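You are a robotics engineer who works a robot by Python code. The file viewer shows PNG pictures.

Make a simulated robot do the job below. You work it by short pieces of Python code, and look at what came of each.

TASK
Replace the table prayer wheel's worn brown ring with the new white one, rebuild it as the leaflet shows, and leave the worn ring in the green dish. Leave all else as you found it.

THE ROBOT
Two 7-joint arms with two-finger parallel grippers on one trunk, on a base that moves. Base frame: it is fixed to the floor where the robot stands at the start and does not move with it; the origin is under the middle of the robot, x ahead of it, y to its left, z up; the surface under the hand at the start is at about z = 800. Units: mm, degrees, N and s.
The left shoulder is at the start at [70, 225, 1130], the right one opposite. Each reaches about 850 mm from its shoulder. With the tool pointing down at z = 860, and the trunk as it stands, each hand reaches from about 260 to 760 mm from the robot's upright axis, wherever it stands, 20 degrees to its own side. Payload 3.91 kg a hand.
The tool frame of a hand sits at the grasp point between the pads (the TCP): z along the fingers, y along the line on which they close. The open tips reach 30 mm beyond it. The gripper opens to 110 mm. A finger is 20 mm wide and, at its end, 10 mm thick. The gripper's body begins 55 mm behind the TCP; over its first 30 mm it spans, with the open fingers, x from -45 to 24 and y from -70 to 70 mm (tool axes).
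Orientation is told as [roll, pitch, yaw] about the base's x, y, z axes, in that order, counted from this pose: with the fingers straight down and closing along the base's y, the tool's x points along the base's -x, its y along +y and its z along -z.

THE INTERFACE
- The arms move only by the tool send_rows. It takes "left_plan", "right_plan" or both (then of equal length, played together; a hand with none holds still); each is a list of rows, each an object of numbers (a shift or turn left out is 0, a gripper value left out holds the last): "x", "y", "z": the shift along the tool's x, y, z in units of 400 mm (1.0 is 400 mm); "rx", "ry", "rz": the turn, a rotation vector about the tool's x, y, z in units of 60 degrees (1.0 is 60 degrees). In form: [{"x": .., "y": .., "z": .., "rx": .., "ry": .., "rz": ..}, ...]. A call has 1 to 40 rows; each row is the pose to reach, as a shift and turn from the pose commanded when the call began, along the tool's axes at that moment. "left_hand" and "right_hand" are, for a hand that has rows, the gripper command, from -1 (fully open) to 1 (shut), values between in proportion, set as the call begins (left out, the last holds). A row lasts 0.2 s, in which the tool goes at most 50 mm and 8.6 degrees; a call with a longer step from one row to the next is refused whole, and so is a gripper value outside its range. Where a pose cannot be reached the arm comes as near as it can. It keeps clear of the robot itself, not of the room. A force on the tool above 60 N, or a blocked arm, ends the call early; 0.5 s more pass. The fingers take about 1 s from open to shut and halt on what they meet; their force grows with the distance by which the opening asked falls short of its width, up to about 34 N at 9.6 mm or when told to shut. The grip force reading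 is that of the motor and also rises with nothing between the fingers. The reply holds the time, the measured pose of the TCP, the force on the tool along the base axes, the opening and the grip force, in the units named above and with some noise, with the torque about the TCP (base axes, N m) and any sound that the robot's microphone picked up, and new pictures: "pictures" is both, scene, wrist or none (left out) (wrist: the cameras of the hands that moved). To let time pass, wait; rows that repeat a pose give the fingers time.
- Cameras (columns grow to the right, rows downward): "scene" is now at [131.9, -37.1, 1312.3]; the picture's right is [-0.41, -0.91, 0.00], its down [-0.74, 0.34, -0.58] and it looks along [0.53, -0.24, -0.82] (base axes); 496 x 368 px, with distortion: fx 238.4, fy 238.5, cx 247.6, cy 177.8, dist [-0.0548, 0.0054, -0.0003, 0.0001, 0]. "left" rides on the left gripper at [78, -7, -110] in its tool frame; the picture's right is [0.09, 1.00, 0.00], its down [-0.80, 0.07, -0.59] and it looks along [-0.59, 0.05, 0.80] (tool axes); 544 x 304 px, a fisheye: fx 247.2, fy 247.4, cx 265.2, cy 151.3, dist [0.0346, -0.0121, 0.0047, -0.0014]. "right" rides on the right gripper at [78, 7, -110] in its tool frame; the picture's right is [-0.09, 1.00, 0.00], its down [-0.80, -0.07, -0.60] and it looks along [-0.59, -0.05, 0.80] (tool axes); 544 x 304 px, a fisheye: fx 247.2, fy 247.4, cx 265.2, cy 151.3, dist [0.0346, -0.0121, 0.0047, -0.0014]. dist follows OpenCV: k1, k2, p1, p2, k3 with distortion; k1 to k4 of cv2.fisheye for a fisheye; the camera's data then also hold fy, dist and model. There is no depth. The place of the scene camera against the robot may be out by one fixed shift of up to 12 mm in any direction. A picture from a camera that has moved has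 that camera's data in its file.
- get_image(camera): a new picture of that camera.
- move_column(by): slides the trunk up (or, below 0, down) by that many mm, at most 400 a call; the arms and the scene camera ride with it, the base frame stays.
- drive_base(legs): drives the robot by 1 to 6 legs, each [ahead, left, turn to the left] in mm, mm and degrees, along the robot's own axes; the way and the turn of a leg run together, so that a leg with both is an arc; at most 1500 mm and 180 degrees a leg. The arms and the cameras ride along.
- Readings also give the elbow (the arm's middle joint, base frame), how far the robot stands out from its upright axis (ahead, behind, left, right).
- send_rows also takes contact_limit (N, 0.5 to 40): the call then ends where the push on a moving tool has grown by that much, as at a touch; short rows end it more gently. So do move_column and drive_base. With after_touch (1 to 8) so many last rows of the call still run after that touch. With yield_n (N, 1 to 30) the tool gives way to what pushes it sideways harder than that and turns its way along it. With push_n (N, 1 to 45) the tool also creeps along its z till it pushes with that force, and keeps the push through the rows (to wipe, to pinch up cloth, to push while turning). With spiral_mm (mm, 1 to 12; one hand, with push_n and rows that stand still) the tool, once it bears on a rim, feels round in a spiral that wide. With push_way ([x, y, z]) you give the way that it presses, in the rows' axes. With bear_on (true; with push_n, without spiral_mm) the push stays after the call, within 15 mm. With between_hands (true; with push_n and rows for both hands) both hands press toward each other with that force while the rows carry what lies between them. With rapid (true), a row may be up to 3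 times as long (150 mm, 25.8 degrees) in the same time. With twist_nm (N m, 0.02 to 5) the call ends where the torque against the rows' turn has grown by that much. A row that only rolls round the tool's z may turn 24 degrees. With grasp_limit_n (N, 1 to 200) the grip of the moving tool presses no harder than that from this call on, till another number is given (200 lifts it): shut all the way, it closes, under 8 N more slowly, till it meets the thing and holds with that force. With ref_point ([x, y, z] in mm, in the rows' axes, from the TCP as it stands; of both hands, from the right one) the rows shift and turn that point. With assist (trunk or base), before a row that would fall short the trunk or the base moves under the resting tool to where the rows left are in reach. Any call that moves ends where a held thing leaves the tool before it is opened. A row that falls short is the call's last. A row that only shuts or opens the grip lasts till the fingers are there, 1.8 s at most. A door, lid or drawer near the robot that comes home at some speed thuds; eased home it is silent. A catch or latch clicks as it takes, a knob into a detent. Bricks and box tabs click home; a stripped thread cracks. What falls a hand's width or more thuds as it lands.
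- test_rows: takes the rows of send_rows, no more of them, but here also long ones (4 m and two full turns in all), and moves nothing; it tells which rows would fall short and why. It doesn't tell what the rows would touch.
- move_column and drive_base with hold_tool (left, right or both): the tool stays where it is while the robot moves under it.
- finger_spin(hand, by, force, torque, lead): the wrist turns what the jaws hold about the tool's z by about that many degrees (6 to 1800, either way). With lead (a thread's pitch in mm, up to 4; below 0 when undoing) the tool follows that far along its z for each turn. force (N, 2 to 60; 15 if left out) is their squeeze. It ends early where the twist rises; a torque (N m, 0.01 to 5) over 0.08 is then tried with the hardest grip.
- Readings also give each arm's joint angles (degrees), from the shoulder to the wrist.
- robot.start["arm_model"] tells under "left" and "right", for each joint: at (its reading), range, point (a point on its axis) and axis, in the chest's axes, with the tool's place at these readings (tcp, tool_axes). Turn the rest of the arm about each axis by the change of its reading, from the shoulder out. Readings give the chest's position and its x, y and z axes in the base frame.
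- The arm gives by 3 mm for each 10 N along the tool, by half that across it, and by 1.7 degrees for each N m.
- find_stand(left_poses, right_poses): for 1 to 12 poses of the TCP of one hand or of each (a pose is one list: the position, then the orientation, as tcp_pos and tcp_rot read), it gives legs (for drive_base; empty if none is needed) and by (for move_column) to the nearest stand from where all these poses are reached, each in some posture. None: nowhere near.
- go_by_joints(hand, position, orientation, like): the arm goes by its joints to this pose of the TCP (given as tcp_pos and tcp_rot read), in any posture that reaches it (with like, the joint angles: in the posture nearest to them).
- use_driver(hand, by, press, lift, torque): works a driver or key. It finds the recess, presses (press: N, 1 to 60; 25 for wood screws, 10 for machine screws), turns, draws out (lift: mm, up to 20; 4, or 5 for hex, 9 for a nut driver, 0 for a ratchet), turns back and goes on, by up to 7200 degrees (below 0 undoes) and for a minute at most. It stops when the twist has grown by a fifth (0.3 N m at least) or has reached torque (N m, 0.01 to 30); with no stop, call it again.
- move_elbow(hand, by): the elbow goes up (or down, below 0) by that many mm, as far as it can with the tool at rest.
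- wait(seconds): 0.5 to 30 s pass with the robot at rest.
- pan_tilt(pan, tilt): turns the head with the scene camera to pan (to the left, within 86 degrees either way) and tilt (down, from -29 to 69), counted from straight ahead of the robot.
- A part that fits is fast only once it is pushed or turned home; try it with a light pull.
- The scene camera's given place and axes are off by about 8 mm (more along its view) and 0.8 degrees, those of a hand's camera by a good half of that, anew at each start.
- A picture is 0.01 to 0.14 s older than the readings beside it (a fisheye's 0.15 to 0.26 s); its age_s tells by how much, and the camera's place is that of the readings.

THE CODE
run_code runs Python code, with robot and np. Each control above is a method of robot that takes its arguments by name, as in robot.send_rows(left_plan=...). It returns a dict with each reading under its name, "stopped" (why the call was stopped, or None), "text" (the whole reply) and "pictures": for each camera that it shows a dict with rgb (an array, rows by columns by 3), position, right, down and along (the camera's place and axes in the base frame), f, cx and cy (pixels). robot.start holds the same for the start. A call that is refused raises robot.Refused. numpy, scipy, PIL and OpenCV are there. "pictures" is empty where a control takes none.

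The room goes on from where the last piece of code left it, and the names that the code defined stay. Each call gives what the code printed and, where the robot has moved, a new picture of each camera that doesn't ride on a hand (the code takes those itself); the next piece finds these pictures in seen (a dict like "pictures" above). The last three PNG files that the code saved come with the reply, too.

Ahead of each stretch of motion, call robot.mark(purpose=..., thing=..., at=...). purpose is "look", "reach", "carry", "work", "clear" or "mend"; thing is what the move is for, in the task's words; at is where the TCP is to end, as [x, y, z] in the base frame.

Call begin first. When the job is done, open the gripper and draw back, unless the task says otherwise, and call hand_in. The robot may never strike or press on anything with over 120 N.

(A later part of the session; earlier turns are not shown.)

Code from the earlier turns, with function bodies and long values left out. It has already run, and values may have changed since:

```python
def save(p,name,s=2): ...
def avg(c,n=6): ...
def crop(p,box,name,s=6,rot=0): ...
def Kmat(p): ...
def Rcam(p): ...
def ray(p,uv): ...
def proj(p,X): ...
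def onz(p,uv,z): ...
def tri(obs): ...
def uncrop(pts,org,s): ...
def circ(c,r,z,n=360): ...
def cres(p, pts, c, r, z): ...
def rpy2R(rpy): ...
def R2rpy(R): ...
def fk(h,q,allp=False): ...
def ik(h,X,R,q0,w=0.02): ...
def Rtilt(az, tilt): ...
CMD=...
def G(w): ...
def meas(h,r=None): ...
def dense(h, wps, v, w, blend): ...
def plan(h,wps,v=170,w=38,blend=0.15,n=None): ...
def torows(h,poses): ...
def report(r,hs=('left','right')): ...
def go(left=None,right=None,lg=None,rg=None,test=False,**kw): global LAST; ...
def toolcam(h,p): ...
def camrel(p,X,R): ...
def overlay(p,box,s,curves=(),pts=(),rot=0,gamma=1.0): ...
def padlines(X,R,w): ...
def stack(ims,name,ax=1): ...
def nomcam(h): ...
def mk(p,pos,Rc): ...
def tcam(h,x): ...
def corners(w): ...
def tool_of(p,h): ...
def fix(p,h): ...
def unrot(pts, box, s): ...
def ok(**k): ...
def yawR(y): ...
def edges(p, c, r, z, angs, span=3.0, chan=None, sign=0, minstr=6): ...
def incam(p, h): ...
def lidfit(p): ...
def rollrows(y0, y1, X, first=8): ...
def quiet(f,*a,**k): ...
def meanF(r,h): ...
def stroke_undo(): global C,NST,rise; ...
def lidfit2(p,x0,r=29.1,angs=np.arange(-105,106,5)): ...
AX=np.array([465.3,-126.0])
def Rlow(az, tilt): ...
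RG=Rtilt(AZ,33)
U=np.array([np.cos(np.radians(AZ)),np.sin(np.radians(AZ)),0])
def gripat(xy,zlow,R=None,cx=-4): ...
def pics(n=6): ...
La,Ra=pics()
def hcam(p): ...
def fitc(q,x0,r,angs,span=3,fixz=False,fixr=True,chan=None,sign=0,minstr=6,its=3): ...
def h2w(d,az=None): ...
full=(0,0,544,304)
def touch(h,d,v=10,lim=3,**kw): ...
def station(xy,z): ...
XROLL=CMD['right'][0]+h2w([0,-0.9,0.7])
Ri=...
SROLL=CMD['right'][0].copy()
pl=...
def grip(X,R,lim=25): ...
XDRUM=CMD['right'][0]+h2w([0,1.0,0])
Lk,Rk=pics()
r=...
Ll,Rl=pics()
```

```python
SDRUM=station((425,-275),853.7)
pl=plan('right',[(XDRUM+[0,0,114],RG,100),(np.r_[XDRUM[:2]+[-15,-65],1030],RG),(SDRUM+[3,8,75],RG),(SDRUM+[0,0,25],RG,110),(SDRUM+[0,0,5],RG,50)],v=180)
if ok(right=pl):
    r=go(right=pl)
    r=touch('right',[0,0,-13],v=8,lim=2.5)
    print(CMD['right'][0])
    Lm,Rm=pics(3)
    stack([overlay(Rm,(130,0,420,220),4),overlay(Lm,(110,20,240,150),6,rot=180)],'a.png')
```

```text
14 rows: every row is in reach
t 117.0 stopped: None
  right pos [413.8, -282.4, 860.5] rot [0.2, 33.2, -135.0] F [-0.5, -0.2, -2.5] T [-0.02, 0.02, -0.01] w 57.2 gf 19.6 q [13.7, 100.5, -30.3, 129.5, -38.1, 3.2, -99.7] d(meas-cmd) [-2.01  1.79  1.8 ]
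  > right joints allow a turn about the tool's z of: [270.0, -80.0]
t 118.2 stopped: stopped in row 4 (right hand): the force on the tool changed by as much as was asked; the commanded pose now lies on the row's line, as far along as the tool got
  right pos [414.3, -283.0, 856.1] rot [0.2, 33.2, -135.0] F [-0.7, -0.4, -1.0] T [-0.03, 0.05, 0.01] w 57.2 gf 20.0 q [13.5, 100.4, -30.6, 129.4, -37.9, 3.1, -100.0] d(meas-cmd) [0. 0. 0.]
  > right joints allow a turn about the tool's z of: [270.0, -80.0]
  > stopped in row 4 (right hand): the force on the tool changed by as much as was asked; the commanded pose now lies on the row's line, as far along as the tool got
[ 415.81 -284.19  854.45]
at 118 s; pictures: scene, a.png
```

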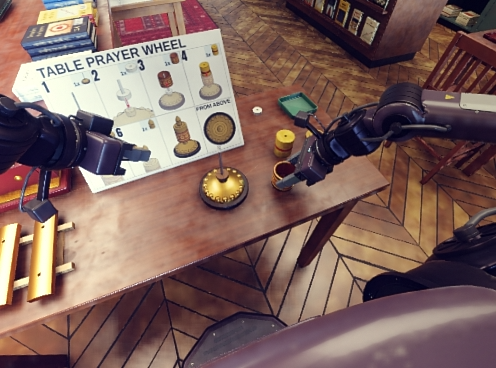

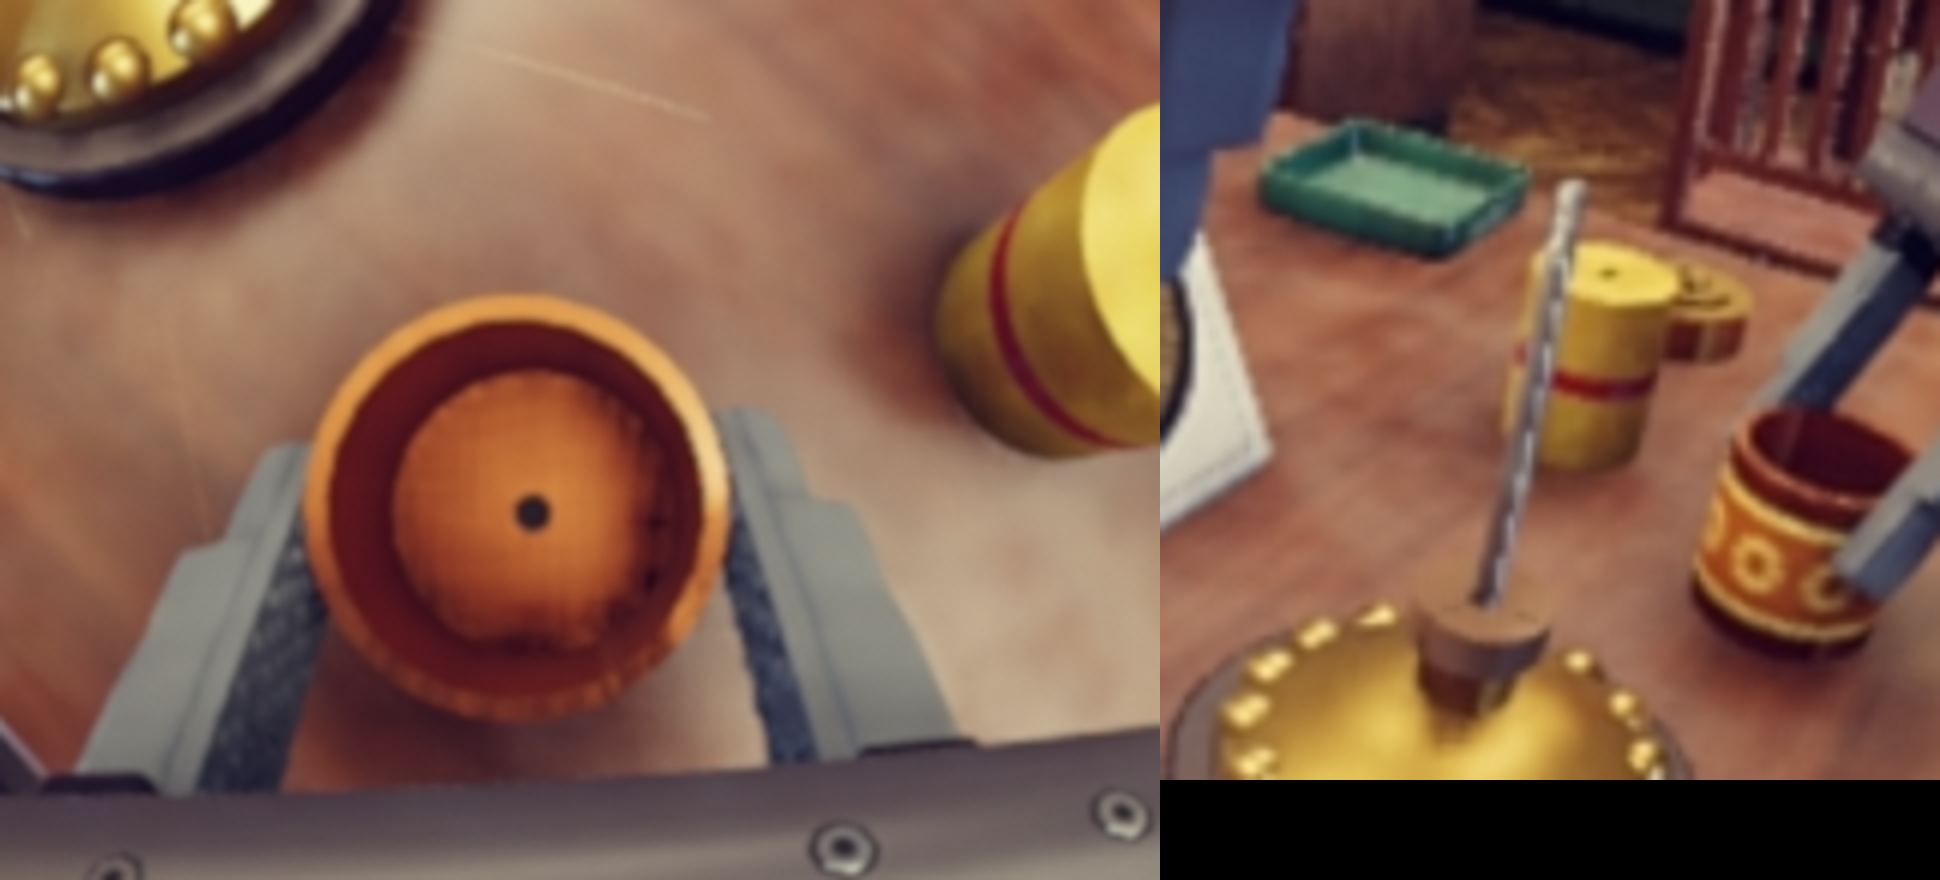

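```python
SDRUM=CMD['right'][0].copy()
robot.mark(purpose='clear',thing="prayer wheel's drum",at=list(SDRUM+[0,0,45]))
r=go(right=[CMD['right']],rg=74)
XRING=np.r_[(XDRUM+h2w([2,0,0]))[:2],887.7]
robot.mark(purpose='reach',thing="worn brown ring",at=list(XRING))
pl=plan('right',[(SDRUM+[0,0,52],RG,130),(XRING+h2w([-45,-5,40]),RG),(XRING+h2w([-5,0,22]),RG,110),(XRING+[0,0,12],RG,60)],v=180)
if ok(right=pl):
    r=go(right=pl)
    Ln,Rn=pics()
    X,R=meas('right'); Hn=hcam(Rn)
    print('ring',fitc(Hn,[11,0,867.3-X[2]],14,np.arange(0,360,6),span=4,fixz=True,fixr=False))
    print('base',fitc(Hn,[11,0,812.5-X[2]],62.5,np.arange(0,360,6),span=3,fixz=True,fixr=False))
    stack([overlay(Ln,(130,0,260,150),6,padlines(X,R,74),rot=180),overlay(Hn,(170,50,370,200),5,[circ((11,0),14,867.3-X[2]),circ((11,0),3,957-X[2])])],'a.png')
```

```text
t 119.0 stopped: None
  right pos [414.5, -283.1, 856.3] rot [0.1, 33.2, -135.1] F [0.5, -0.1, -0.3] T [-0.02, 0.0, 0.03] w 74.5 gf 0.1 q [13.5, 100.2, -30.4, 129.1, -38.1, 3.3, -100.0] d(meas-cmd) [-1.31  1.09  1.85]
  > left_mean force: [0.2, -0.35, -0.68]
  > right_mean force: [0.17, -0.15, -0.3]
  > right joints allow a turn about the tool's z of: [270.0, -80.0]
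11 rows: every row is in reach
t 121.8 stopped: None
  right pos [455.7, -134.6, 903.2] rot [0.2, 33.2, -135.0] F [-0.3, 0.1, -0.2] T [0.02, -0.04, 0.0] w 74.5 gf 0.1 q [56.0, 59.4, -50.9, 126.6, -74.1, -16.5, -79.7] d(meas-cmd) [-1.88  0.52  3.5 ]
  > right joints allow a turn about the tool's z of: [250.0, -90.0]
ring (array([ 11.29,   0.33, -35.9 ,  14.52]), 53, 0.19443477236855242)
base (array([ 11.09,   0.46, -90.7 ,  62.08]), 51, 0.25878087136147887)
at 122 s; pictures: scene, a.png
```

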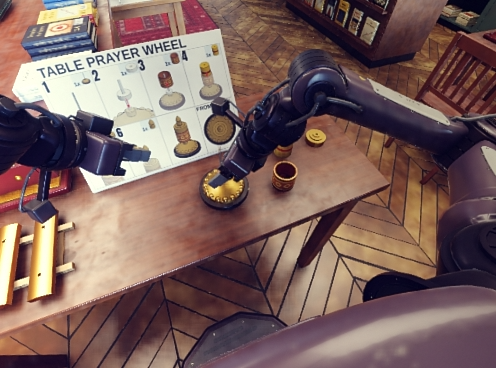

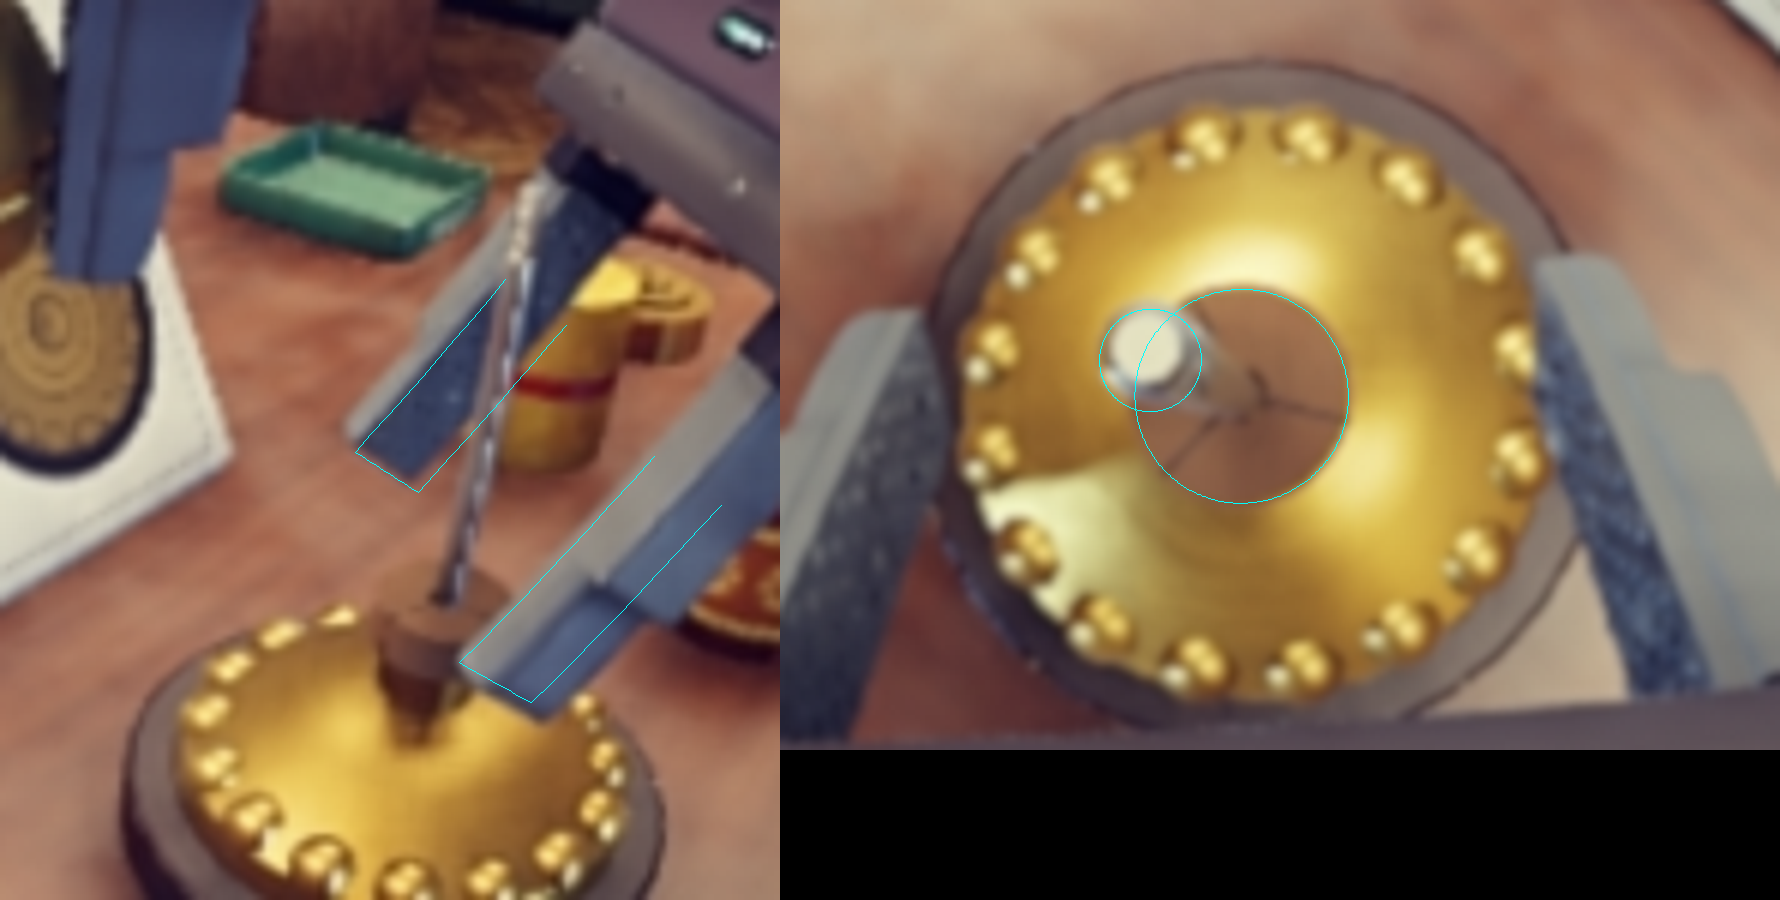

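```python
XRING=CMD['right'][0]+h2w([0.2,0.3,-13])
r=go(right=plan('right',[(XRING,RG)],v=30),rg=44)
r=grip(XRING,RG,20)
Lo,Ro=pics()
if 25<r['right_gripper_width']<31 and r['right_finger_force']>10:
    robot.mark(purpose='carry',thing="worn brown ring",at=[660,-470,835])
    r=go(right=plan('right',[(XRING+[0,0,105],RG)],v=30),contact_limit=8)
Lp,Rp=pics()
stack([overlay(Lo,(130,10,260,190),5,rot=180),overlay(Lp,(130,10,260,190),5,rot=180)],'a.png')
stack([overlay(Ro,(190,50,350,200),5),overlay(Rp,(190,50,350,200),5)],'b.png')
```

```text
t 124.2 stopped: None
  right pos [457.1, -133.4, 891.0] rot [0.3, 33.0, -135.0] F [-0.2, 0.5, 1.0] T [-0.01, -0.04, 0.02] w 44.4 gf 0.1 q [54.2, 59.3, -51.9, 126.1, -72.1, -18.3, -81.4] d(meas-cmd) [-0.41  1.36  4.3 ]
  > right joints allow a turn about the tool's z of: [250.0, -90.0]
t 125.8 stopped: None
  right pos [457.6, -133.8, 891.4] rot [0.1, 33.0, -135.1] F [2.6, -1.7, 3.5] T [-0.01, -0.05, -0.05] w 29.0 gf 18.6 q [54.2, 59.4, -51.8, 126.1, -72.0, -18.3, -81.3] d(meas-cmd) [0.09 0.96 4.7 ]
  > left_mean force: [-0.02, -0.2, -0.81]
  > right_mean force: [1.28, -0.52, 1.31]
  > right joints allow a turn about the tool's z of: [250.0, -90.0]
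t 129.7 stopped: stopped in row 15 (right hand): the force on the tool changed by as much as was asked; the commanded pose now lies on the row's line, as far along as the tool got
  right pos [456.8, -134.1, 959.2] rot [0.3, 33.3, -134.9] F [2.4, -0.7, 2.4] T [0.01, -0.09, -0.03] w 29.0 gf 18.7 q [77.3, 61.7, -62.5, 128.3, -75.1, -6.4, -71.0] d(meas-cmd) [0. 0. 0.]
  > right joints allow a turn about the tool's z of: [240.0, -100.0]
  > stopped in row 15 (right hand): the force on the tool changed by as much as was asked; the commanded pose now lies on the row's line, as far along as the tool got
at 130 s; pictures: scene, a.png, b.png
```

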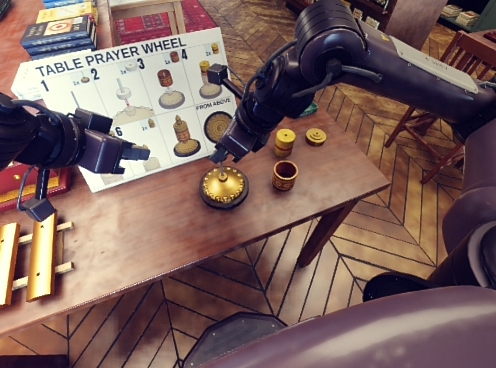

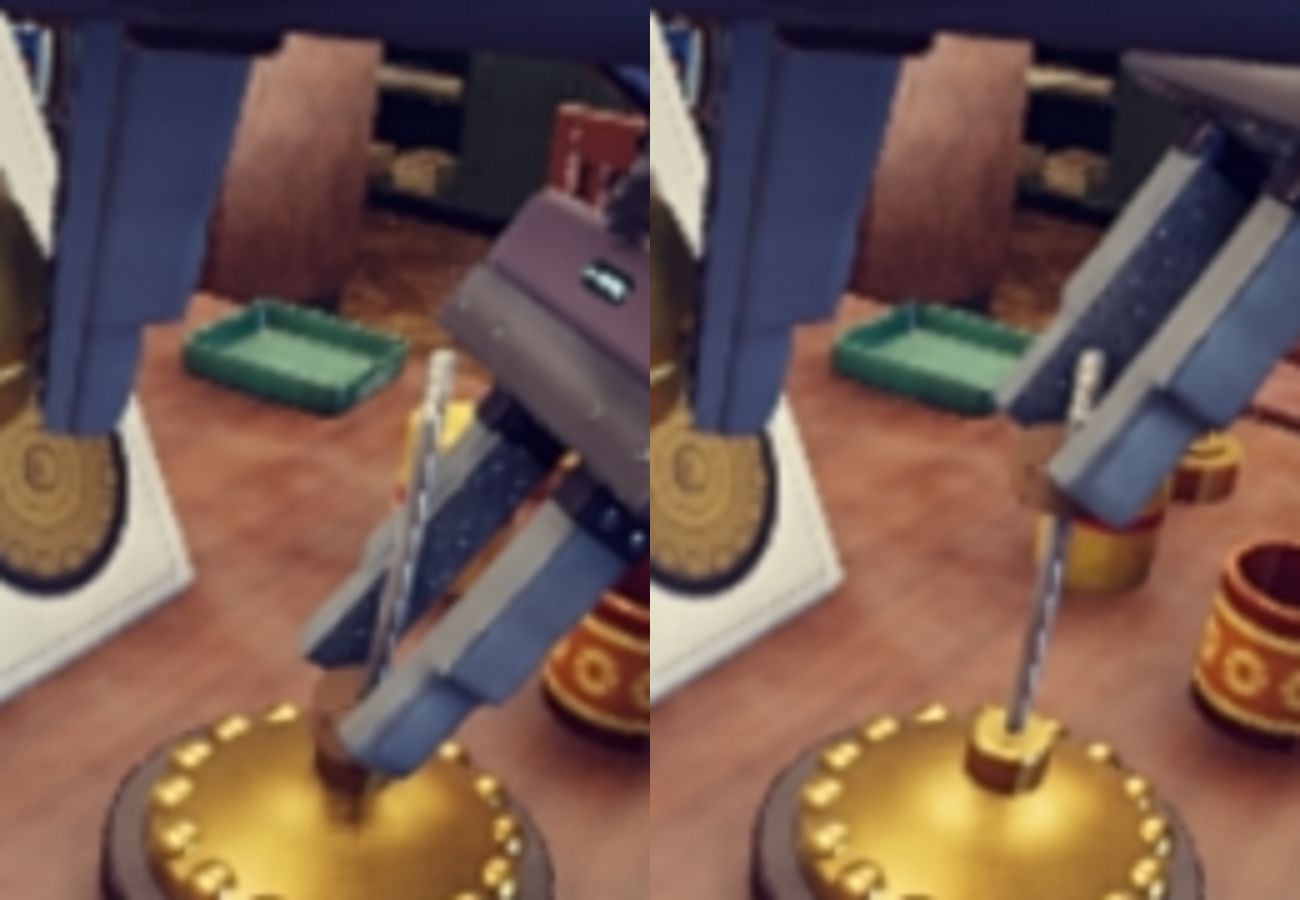

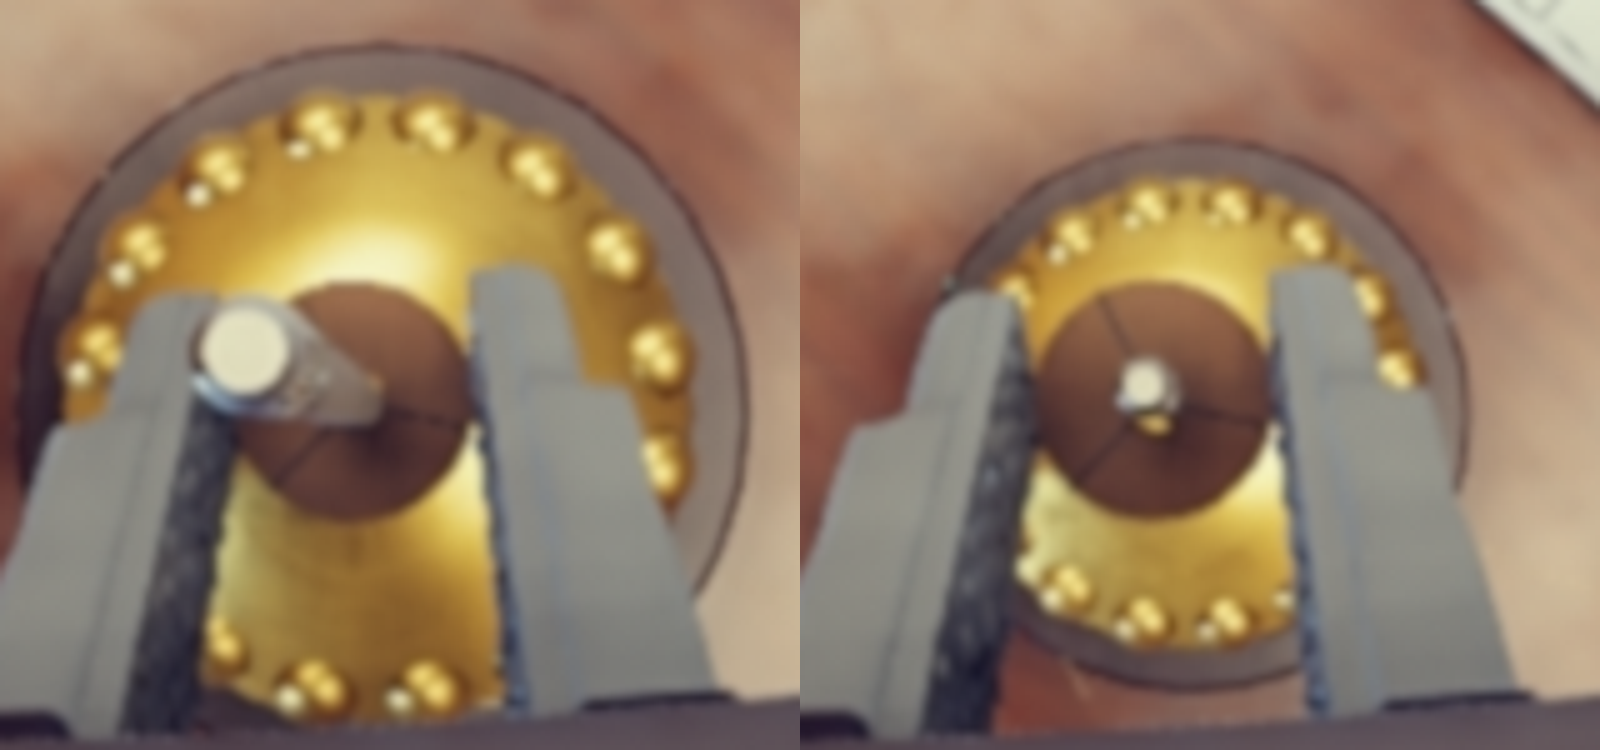

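```python
CMD['right']=(np.r_[XRING[:2],959.2-2.5],RG)
X=CMD['right'][0]
r=go(right=plan('right',[(X+[0.6,-0.1,3],RG),(X+[0.7,-0.1,37],RG)],v=25),contact_limit=8)
if r['stopped']: CMD['right']=(meas('right')[0]-[-0.5,1,2.5],RG)
Lp,Rp=pics()
stack([overlay(Lp,(130,10,260,190),5,rot=180),overlay(Rp,(190,50,350,200),6)],'a.png')
# dish corners (rim) from the earlier views
overlay(Ra,(460,125,530,225),9).save('b.png'); overlay(Ri,(272,0,544,152),5).save('c.png')
```

```text
t 131.3 stopped: stopped in row 5 (right hand): the force on the tool changed by as much as was asked; the commanded pose now lies on the row's line, as far along as the tool got
  right pos [457.0, -133.6, 967.8] rot [0.2, 33.2, -135.0] F [2.5, 0.5, 0.7] T [0.0, -0.13, -0.02] w 29.0 gf 18.5 q [81.4, 61.8, -64.7, 128.2, -75.4, -4.4, -69.7] d(meas-cmd) [0. 0. 0.]
  > right joints allow a turn about the tool's z of: [240.0, -100.0]
  > stopped in row 5 (right hand): the force on the tool changed by as much as was asked; the commanded pose now lies on the row's line, as far along as the tool got
at 131 s; pictures: scene, a.png, b.png, c.png
```

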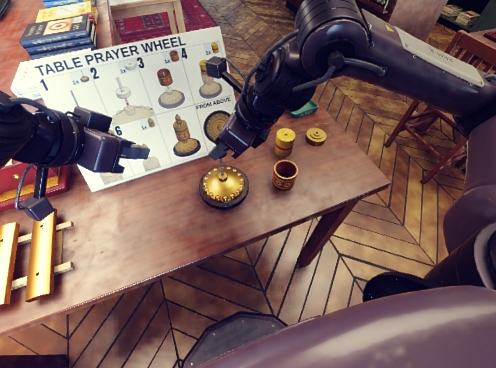

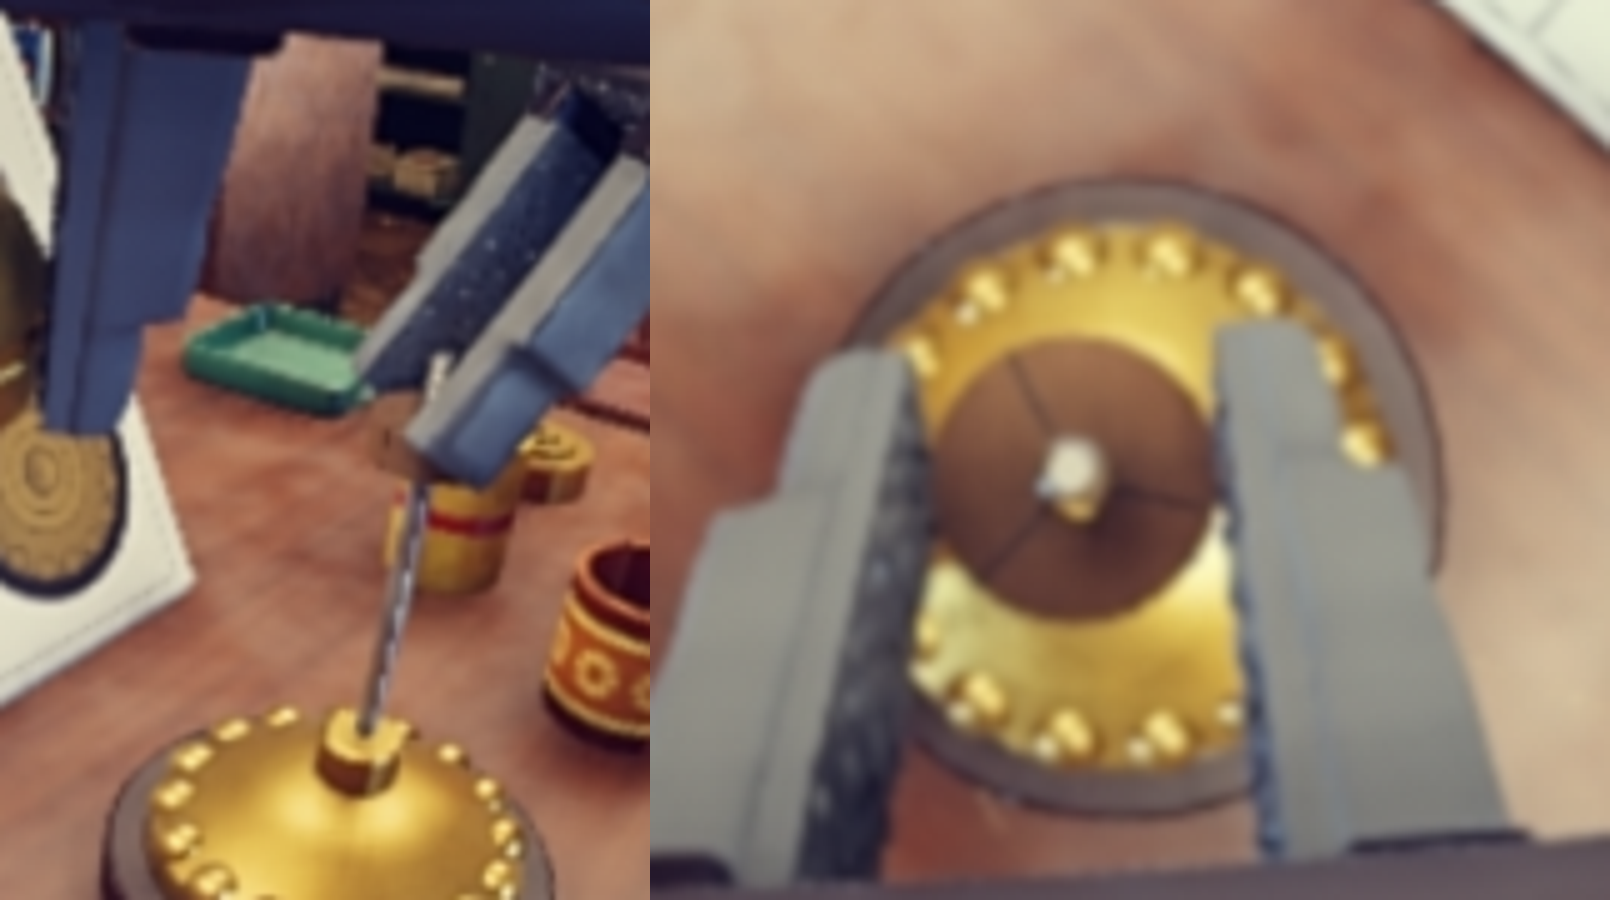

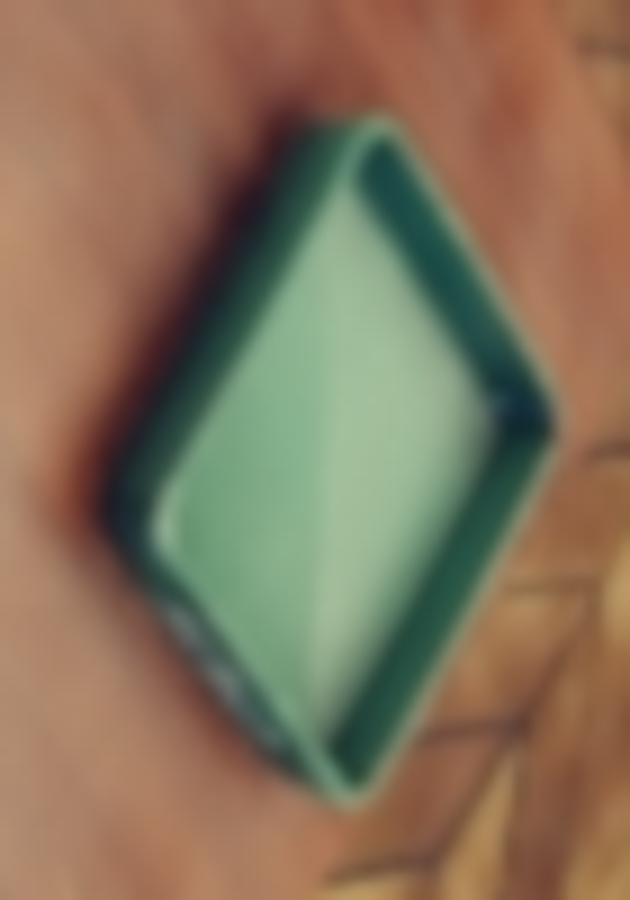

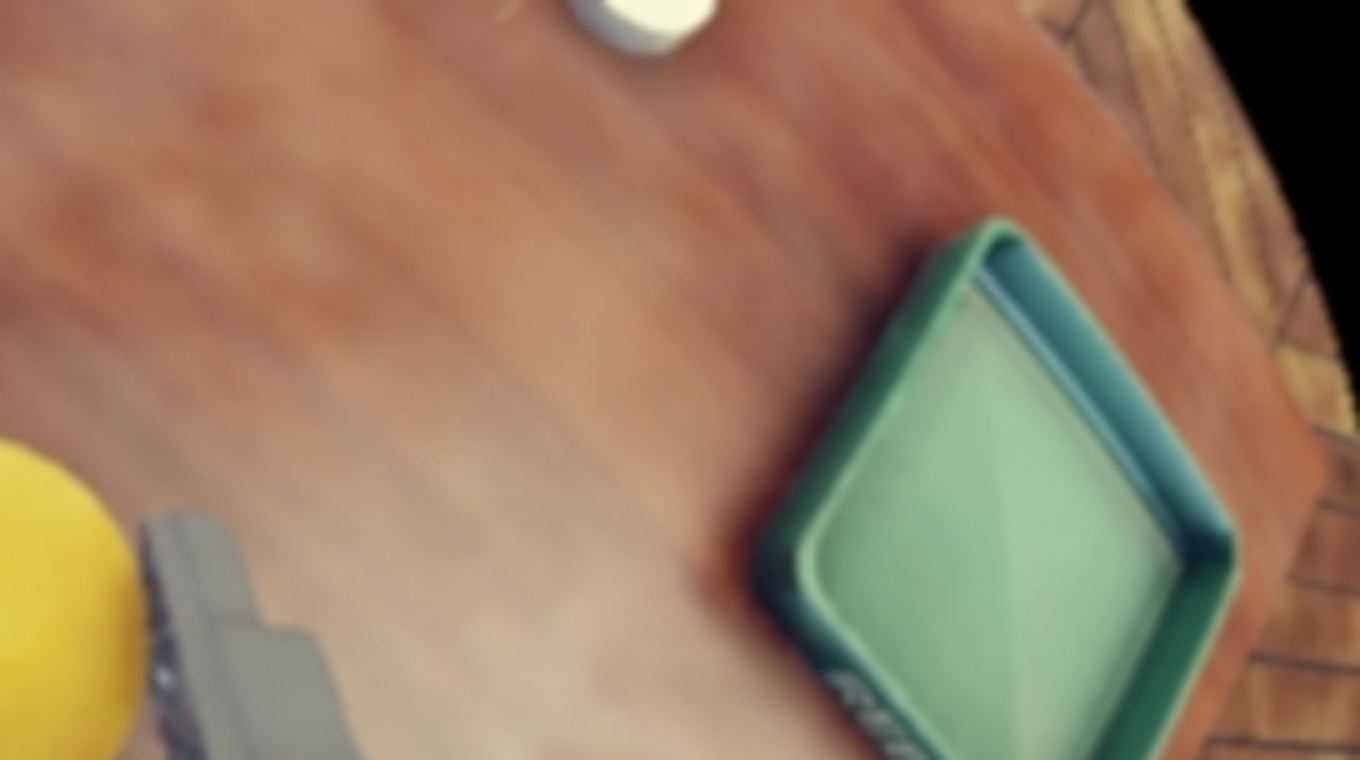

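```python
X=CMD['right'][0].copy()
r=go(right=plan('right',[(X+h2w([1.0,-0.2,1]),RG,5),(X+h2w([1.1,-0.2,30]),RG)],v=14),contact_limit=9)
if r['stopped']: CMD['right']=(meas('right')[0]-[-0.5,1,2.5],RG)
Lp,Rp=pics()
stack([overlay(Lp,(130,10,260,190),5,rot=180),overlay(Rp,(190,50,350,200),6)],'a.png')
cA=uncrop([(378,118),(558,420),(348,806),(152,530)],(460,125),9); cB=uncrop([(1002,220),(1238,550),(800,565)],(272,0),5)
for i,j in ((0,0),(1,1),(3,2)): print(tri([(Ra,cA[i]),(Ri,cB[j])]))
print([onz(Ra,c,818) for c in cA])
```

```text
t 134.6 stopped: None
  right pos [457.2, -132.0, 996.1] rot [0.1, 32.9, -135.0] F [-0.2, 0.1, 0.1] T [0.0, 0.01, -0.02] w 29.0 gf 18.9 q [95.4, 61.8, -74.5, 127.4, -73.8, 1.7, -66.6] d(meas-cmd) [-1.22  1.96  0.8 ]
  > right joints allow a turn about the tool's z of: [240.0, -100.0]
(array([ 713.99, -423.62,  819.94]), [0.2, 0.2])
(array([ 715.71, -516.03,  820.46]), [0.2, 0.2])
(array([ 619.06, -424.16,  822.24]), [1.1, 1.1])
[array([ 715.75, -425.58,  818.  ]), array([ 717.92, -519.31,  818.  ]), array([ 622.5 , -521.32,  818.  ]), array([ 619.99, -427.54,  818.  ])]
at 135 s; pictures: scene, a.png
```

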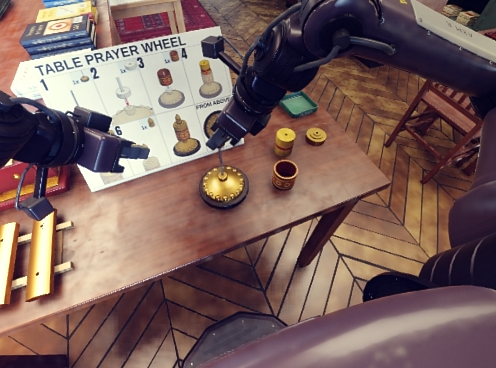

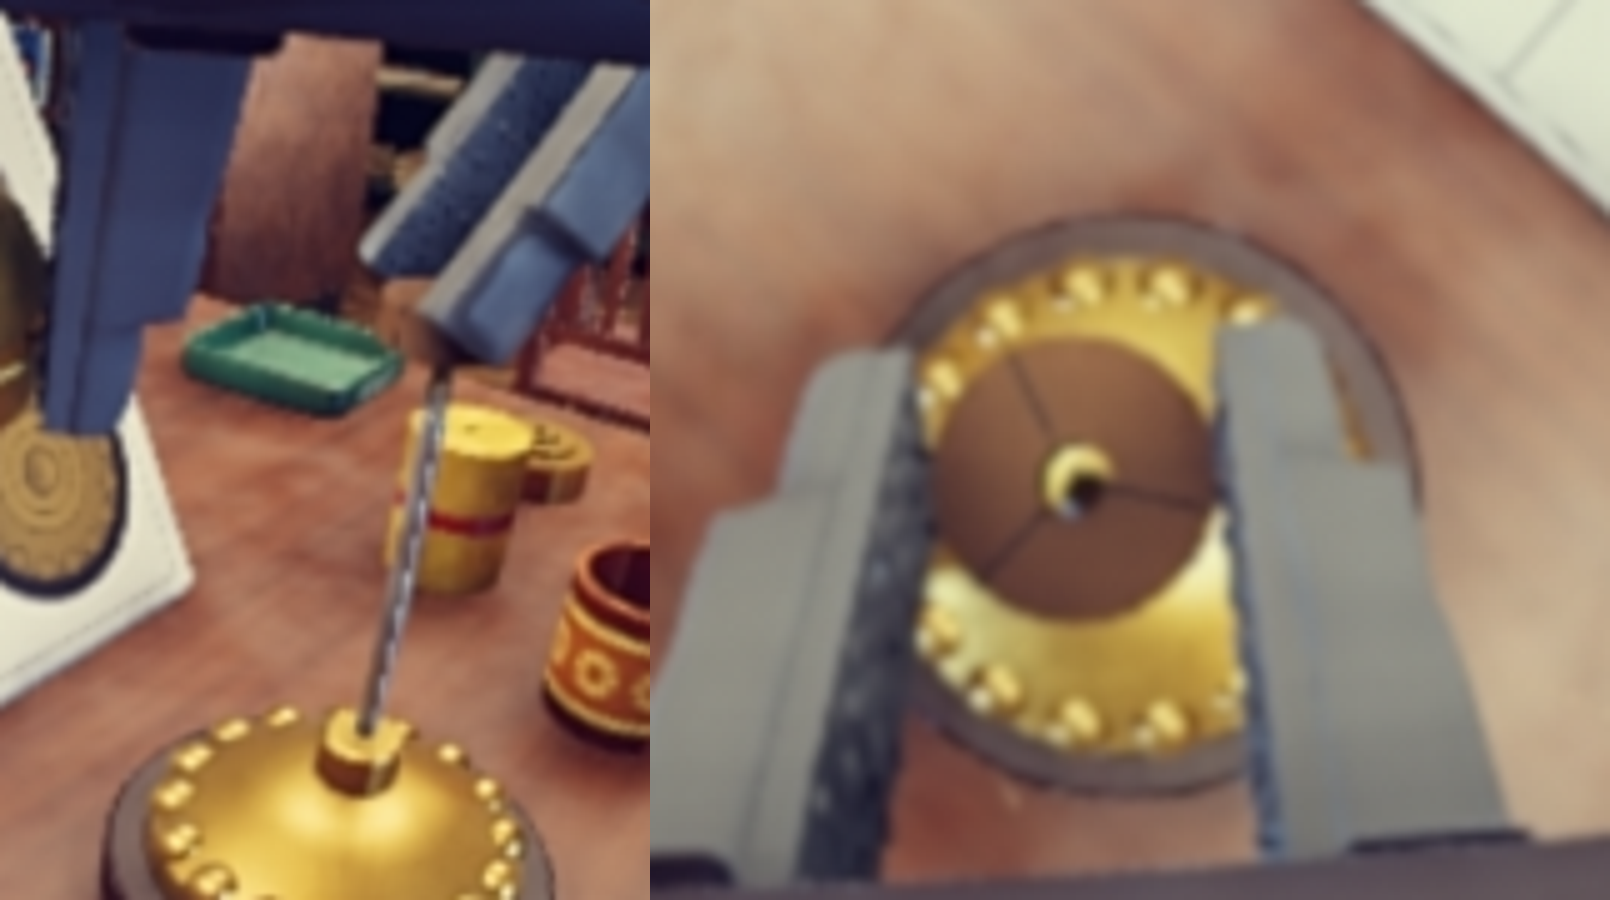

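```python
XRTOP=CMD['right'][0].copy()
SD=np.r_[np.array([668,-470])-11*U[:2],833.5]
pl=plan('right',[(XRTOP+[0,0,14],RG,80),(np.r_[XRTOP[:2]+[45,-85],1000],RG),(SD+[-25,40,85],RG),(SD+[0,0,32],RG,130),(SD+[0,0,7],RG,50)],v=200)
if ok(right=pl):
    r=go(right=pl)
    r=touch('right',[0,0,-15],v=8,lim=2.5)
    print(CMD['right'][0])
    Lq,Rq=pics(3)
    overlay(Rq,full,3).save('a.png')
```

```text
18 rows: every row is in reach
t 139.3 stopped: None
  right pos [659.5, -476.7, 842.4] rot [0.1, 32.9, -135.0] F [0.9, -0.2, -0.4] T [-0.04, 0.02, -0.02] w 29.0 gf 18.5 q [86.9, 43.8, -101.7, 25.6, -62.2, 39.6, -143.3] d(meas-cmd) [-0.72  1.08  1.9 ]
  > right joints allow a turn about the tool's z of: [320.0, -70.0]
t 140.9 stopped: stopped in row 6 (right hand): the force on the tool changed by as much as was asked; the commanded pose now lies on the row's line, as far along as the tool got
  right pos [659.6, -478.6, 836.8] rot [0.0, 32.9, -135.0] F [-1.1, -0.4, -0.1] T [0.0, -0.02, 0.0] w 29.0 gf 18.5 q [86.3, 43.0, -102.7, 24.4, -61.2, 40.9, -143.1] d(meas-cmd) [0. 0. 0.]
  > right joints allow a turn about the tool's z of: [320.0, -70.0]
  > stopped in row 6 (right hand): the force on the tool changed by as much as was asked; the commanded pose now lies on the row's line, as far along as the tool got
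[ 660.22 -477.78  834.92]
at 141 s; pictures: scene, a.png
```

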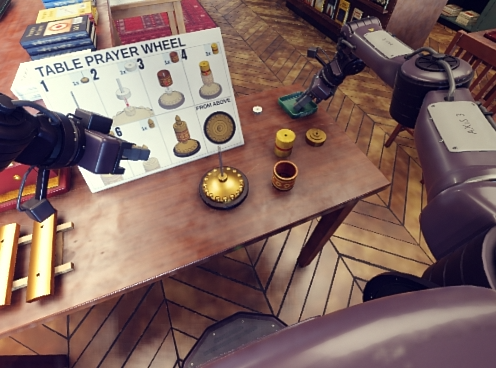

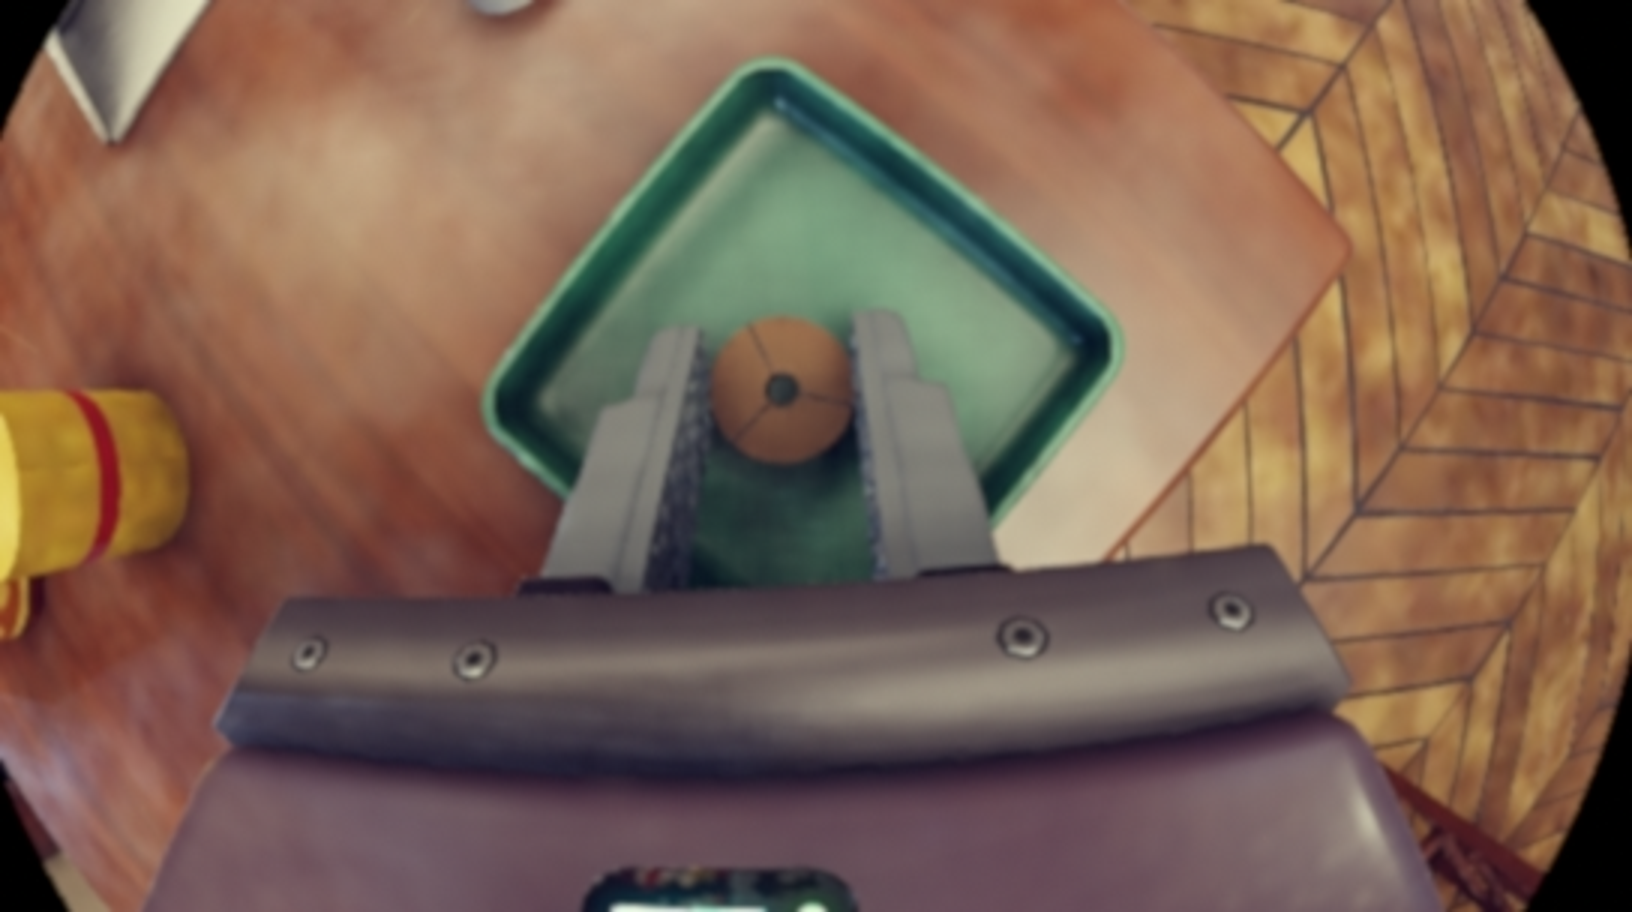

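```python
SD=CMD['right'][0].copy()
robot.mark(purpose='clear',thing="worn brown ring",at=list(SD+[0,0,40]))
r=go(right=[CMD['right']],rg=46)
XN=np.r_[np.array([703,-334])-11*U[:2],831]
robot.mark(purpose='reach',thing="new white ring",at=list(XN))
pl=plan('right',[(SD+[0,0,42],RG,110),(XN+[-3,-25,48],RG),(XN+[0,0,22],RG,90)],v=170)
if ok(right=pl):
    r=go(right=pl)
    Lr,Rr=pics()
    X,R=meas('right'); Hr=hcam(Rr)
    xr=fitc(Hr,[11,0,809-X[2]],14.5,np.arange(0,360,6),span=8,fixz=True,fixr=False,chan=[0,.5,.5],sign=-1); print('ring',xr)
    print('free z',fitc(Hr,xr[0][:3],14.52,np.arange(0,360,6),span=3,chan=[0,.5,.5],sign=-1))
    overlay(Hr,(130,20,410,290),4,[circ(xr[0][:2],xr[0][3],xr[0][2])]).save('a.png')
```

```text
t 141.7 stopped: None
  right pos [658.9, -478.8, 837.1] rot [0.0, 32.9, -135.0] F [0.1, 0.0, -0.3] T [0.01, 0.0, 0.0] w 45.8 gf 0.0 q [86.3, 42.6, -103.5, 23.7, -61.0, 41.7, -143.0] d(meas-cmd) [-1.32 -1.02  2.18]
  > left_mean force: [0.06, 0.09, -1.07]
  > right_mean force: [-0.3, -0.09, 0.02]
  > right joints allow a turn about the tool's z of: [320.0, -70.0]
10 rows: every row is in reach
t 144.7 stopped: None
  right pos [693.9, -341.7, 856.2] rot [0.0, 32.9, -135.0] F [-0.6, -0.5, 0.4] T [-0.01, -0.02, -0.01] w 45.8 gf 0.1 q [85.0, 44.3, -89.0, 48.9, -59.4, 19.7, -126.1] d(meas-cmd) [-1.32  0.08  3.2 ]
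  > right joints allow a turn about the tool's z of: [360.0, -80.0]
ring (array([  9.55,  -7.93, -47.2 ,  15.17]), 60, 0.09800671834363461)
free z (array([  9.42,  -7.98, -39.81,  14.52]), 60, 0.09909160145546334)
at 145 s; pictures: scene, a.png
```

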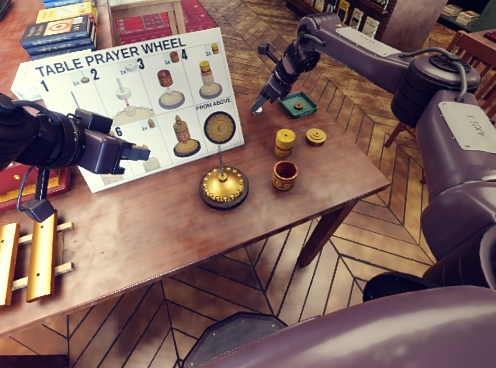

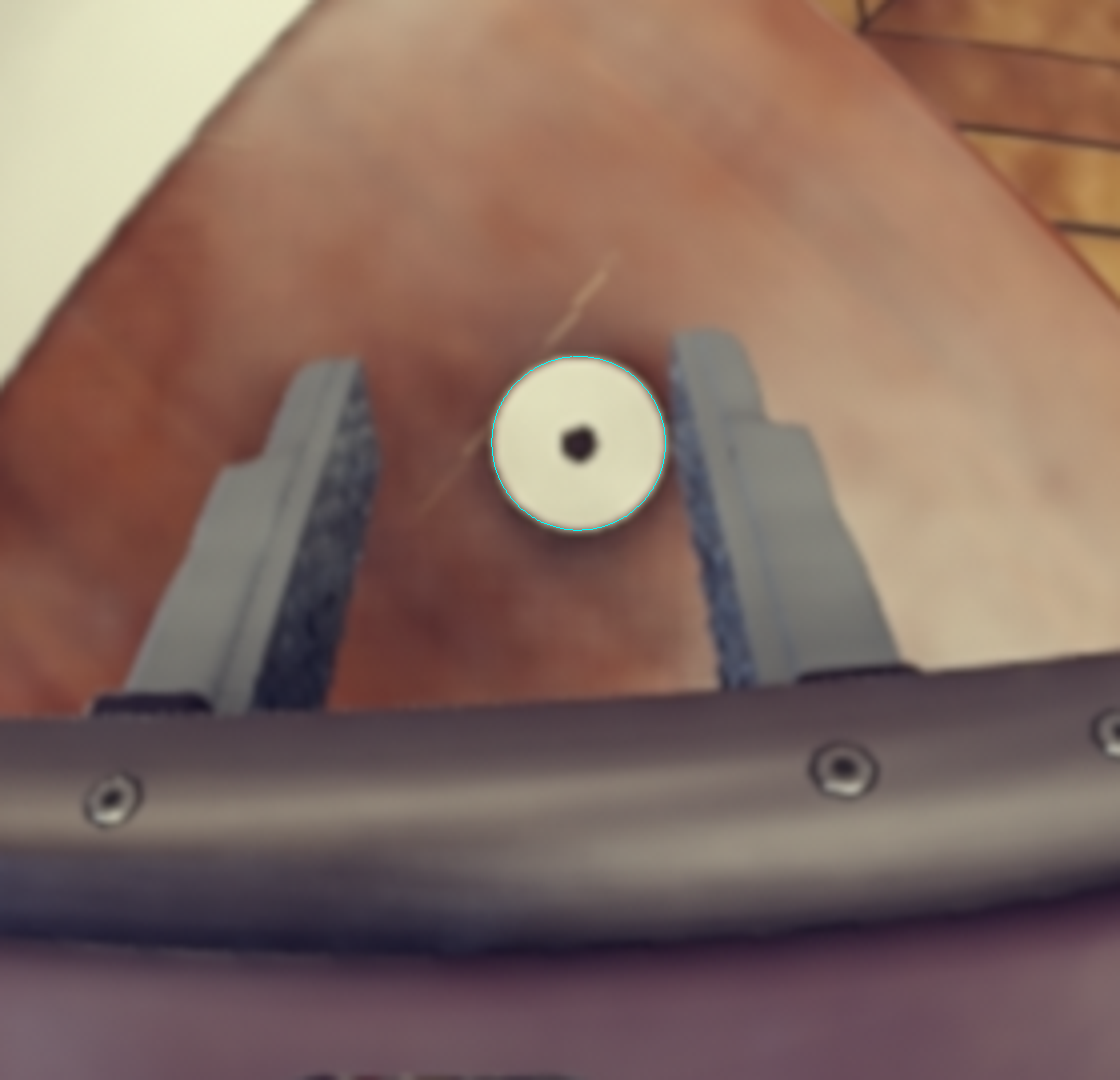

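```python
X=CMD['right'][0]; XN=X+h2w([xr[0][0]-11,xr[0][1],-22.8])
r=go(right=plan('right',[(np.r_[XN[:2],X[2]-9],RG),(XN,RG,22)],v=30),contact_limit=4)
if not r['stopped']:
    Ls,Rs=pics(3); Hs=hcam(Rs)
    xr=fitc(Hs,[11,0,-22],14.8,np.arange(0,360,6),span=4,chan=[0,.5,.5],sign=-1); print('ring',xr)
    XN=CMD['right'][0]+h2w([0,xr[0][1]*0.8,0])
    r=grip(XN,RG,25)
    Lt,Rt=pics()
    stack([overlay(Rs,(190,50,350,200),5),overlay(Rt,(190,50,350,200),5)],'b.png')
```

```text
t 146.5 stopped: None
  right pos [699.7, -348.6, 832.0] rot [0.0, 32.9, -135.0] F [0.0, -0.8, -0.2] T [0.04, -0.02, 0.02] w 45.8 gf 0.1 q [83.2, 41.5, -90.6, 43.1, -57.3, 22.1, -128.3] d(meas-cmd) [-0.1  -0.19  1.8 ]
  > right joints allow a turn about the tool's z of: [360.0, -80.0]
ring (array([ 11.37,   1.67, -20.7 ,  14.8 ]), 60, 0.08149082284191204)
t 148.0 stopped: None
  right pos [699.3, -348.1, 831.7] rot [0.0, 33.1, -134.9] F [0.0, 0.3, -0.3] T [-0.01, -0.03, -0.02] w 27.2 gf 23.3 q [83.0, 41.7, -90.4, 43.5, -57.1, 21.9, -128.2] d(meas-cmd) [ 0.44 -0.63  1.5 ]
  > left_mean force: [-0.16, -0.13, -0.84]
  > right_mean force: [-0.17, -0.04, 0.14]
  > right joints allow a turn about the tool's z of: [360.0, -80.0]
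at 148 s; pictures: scene, b.png
```

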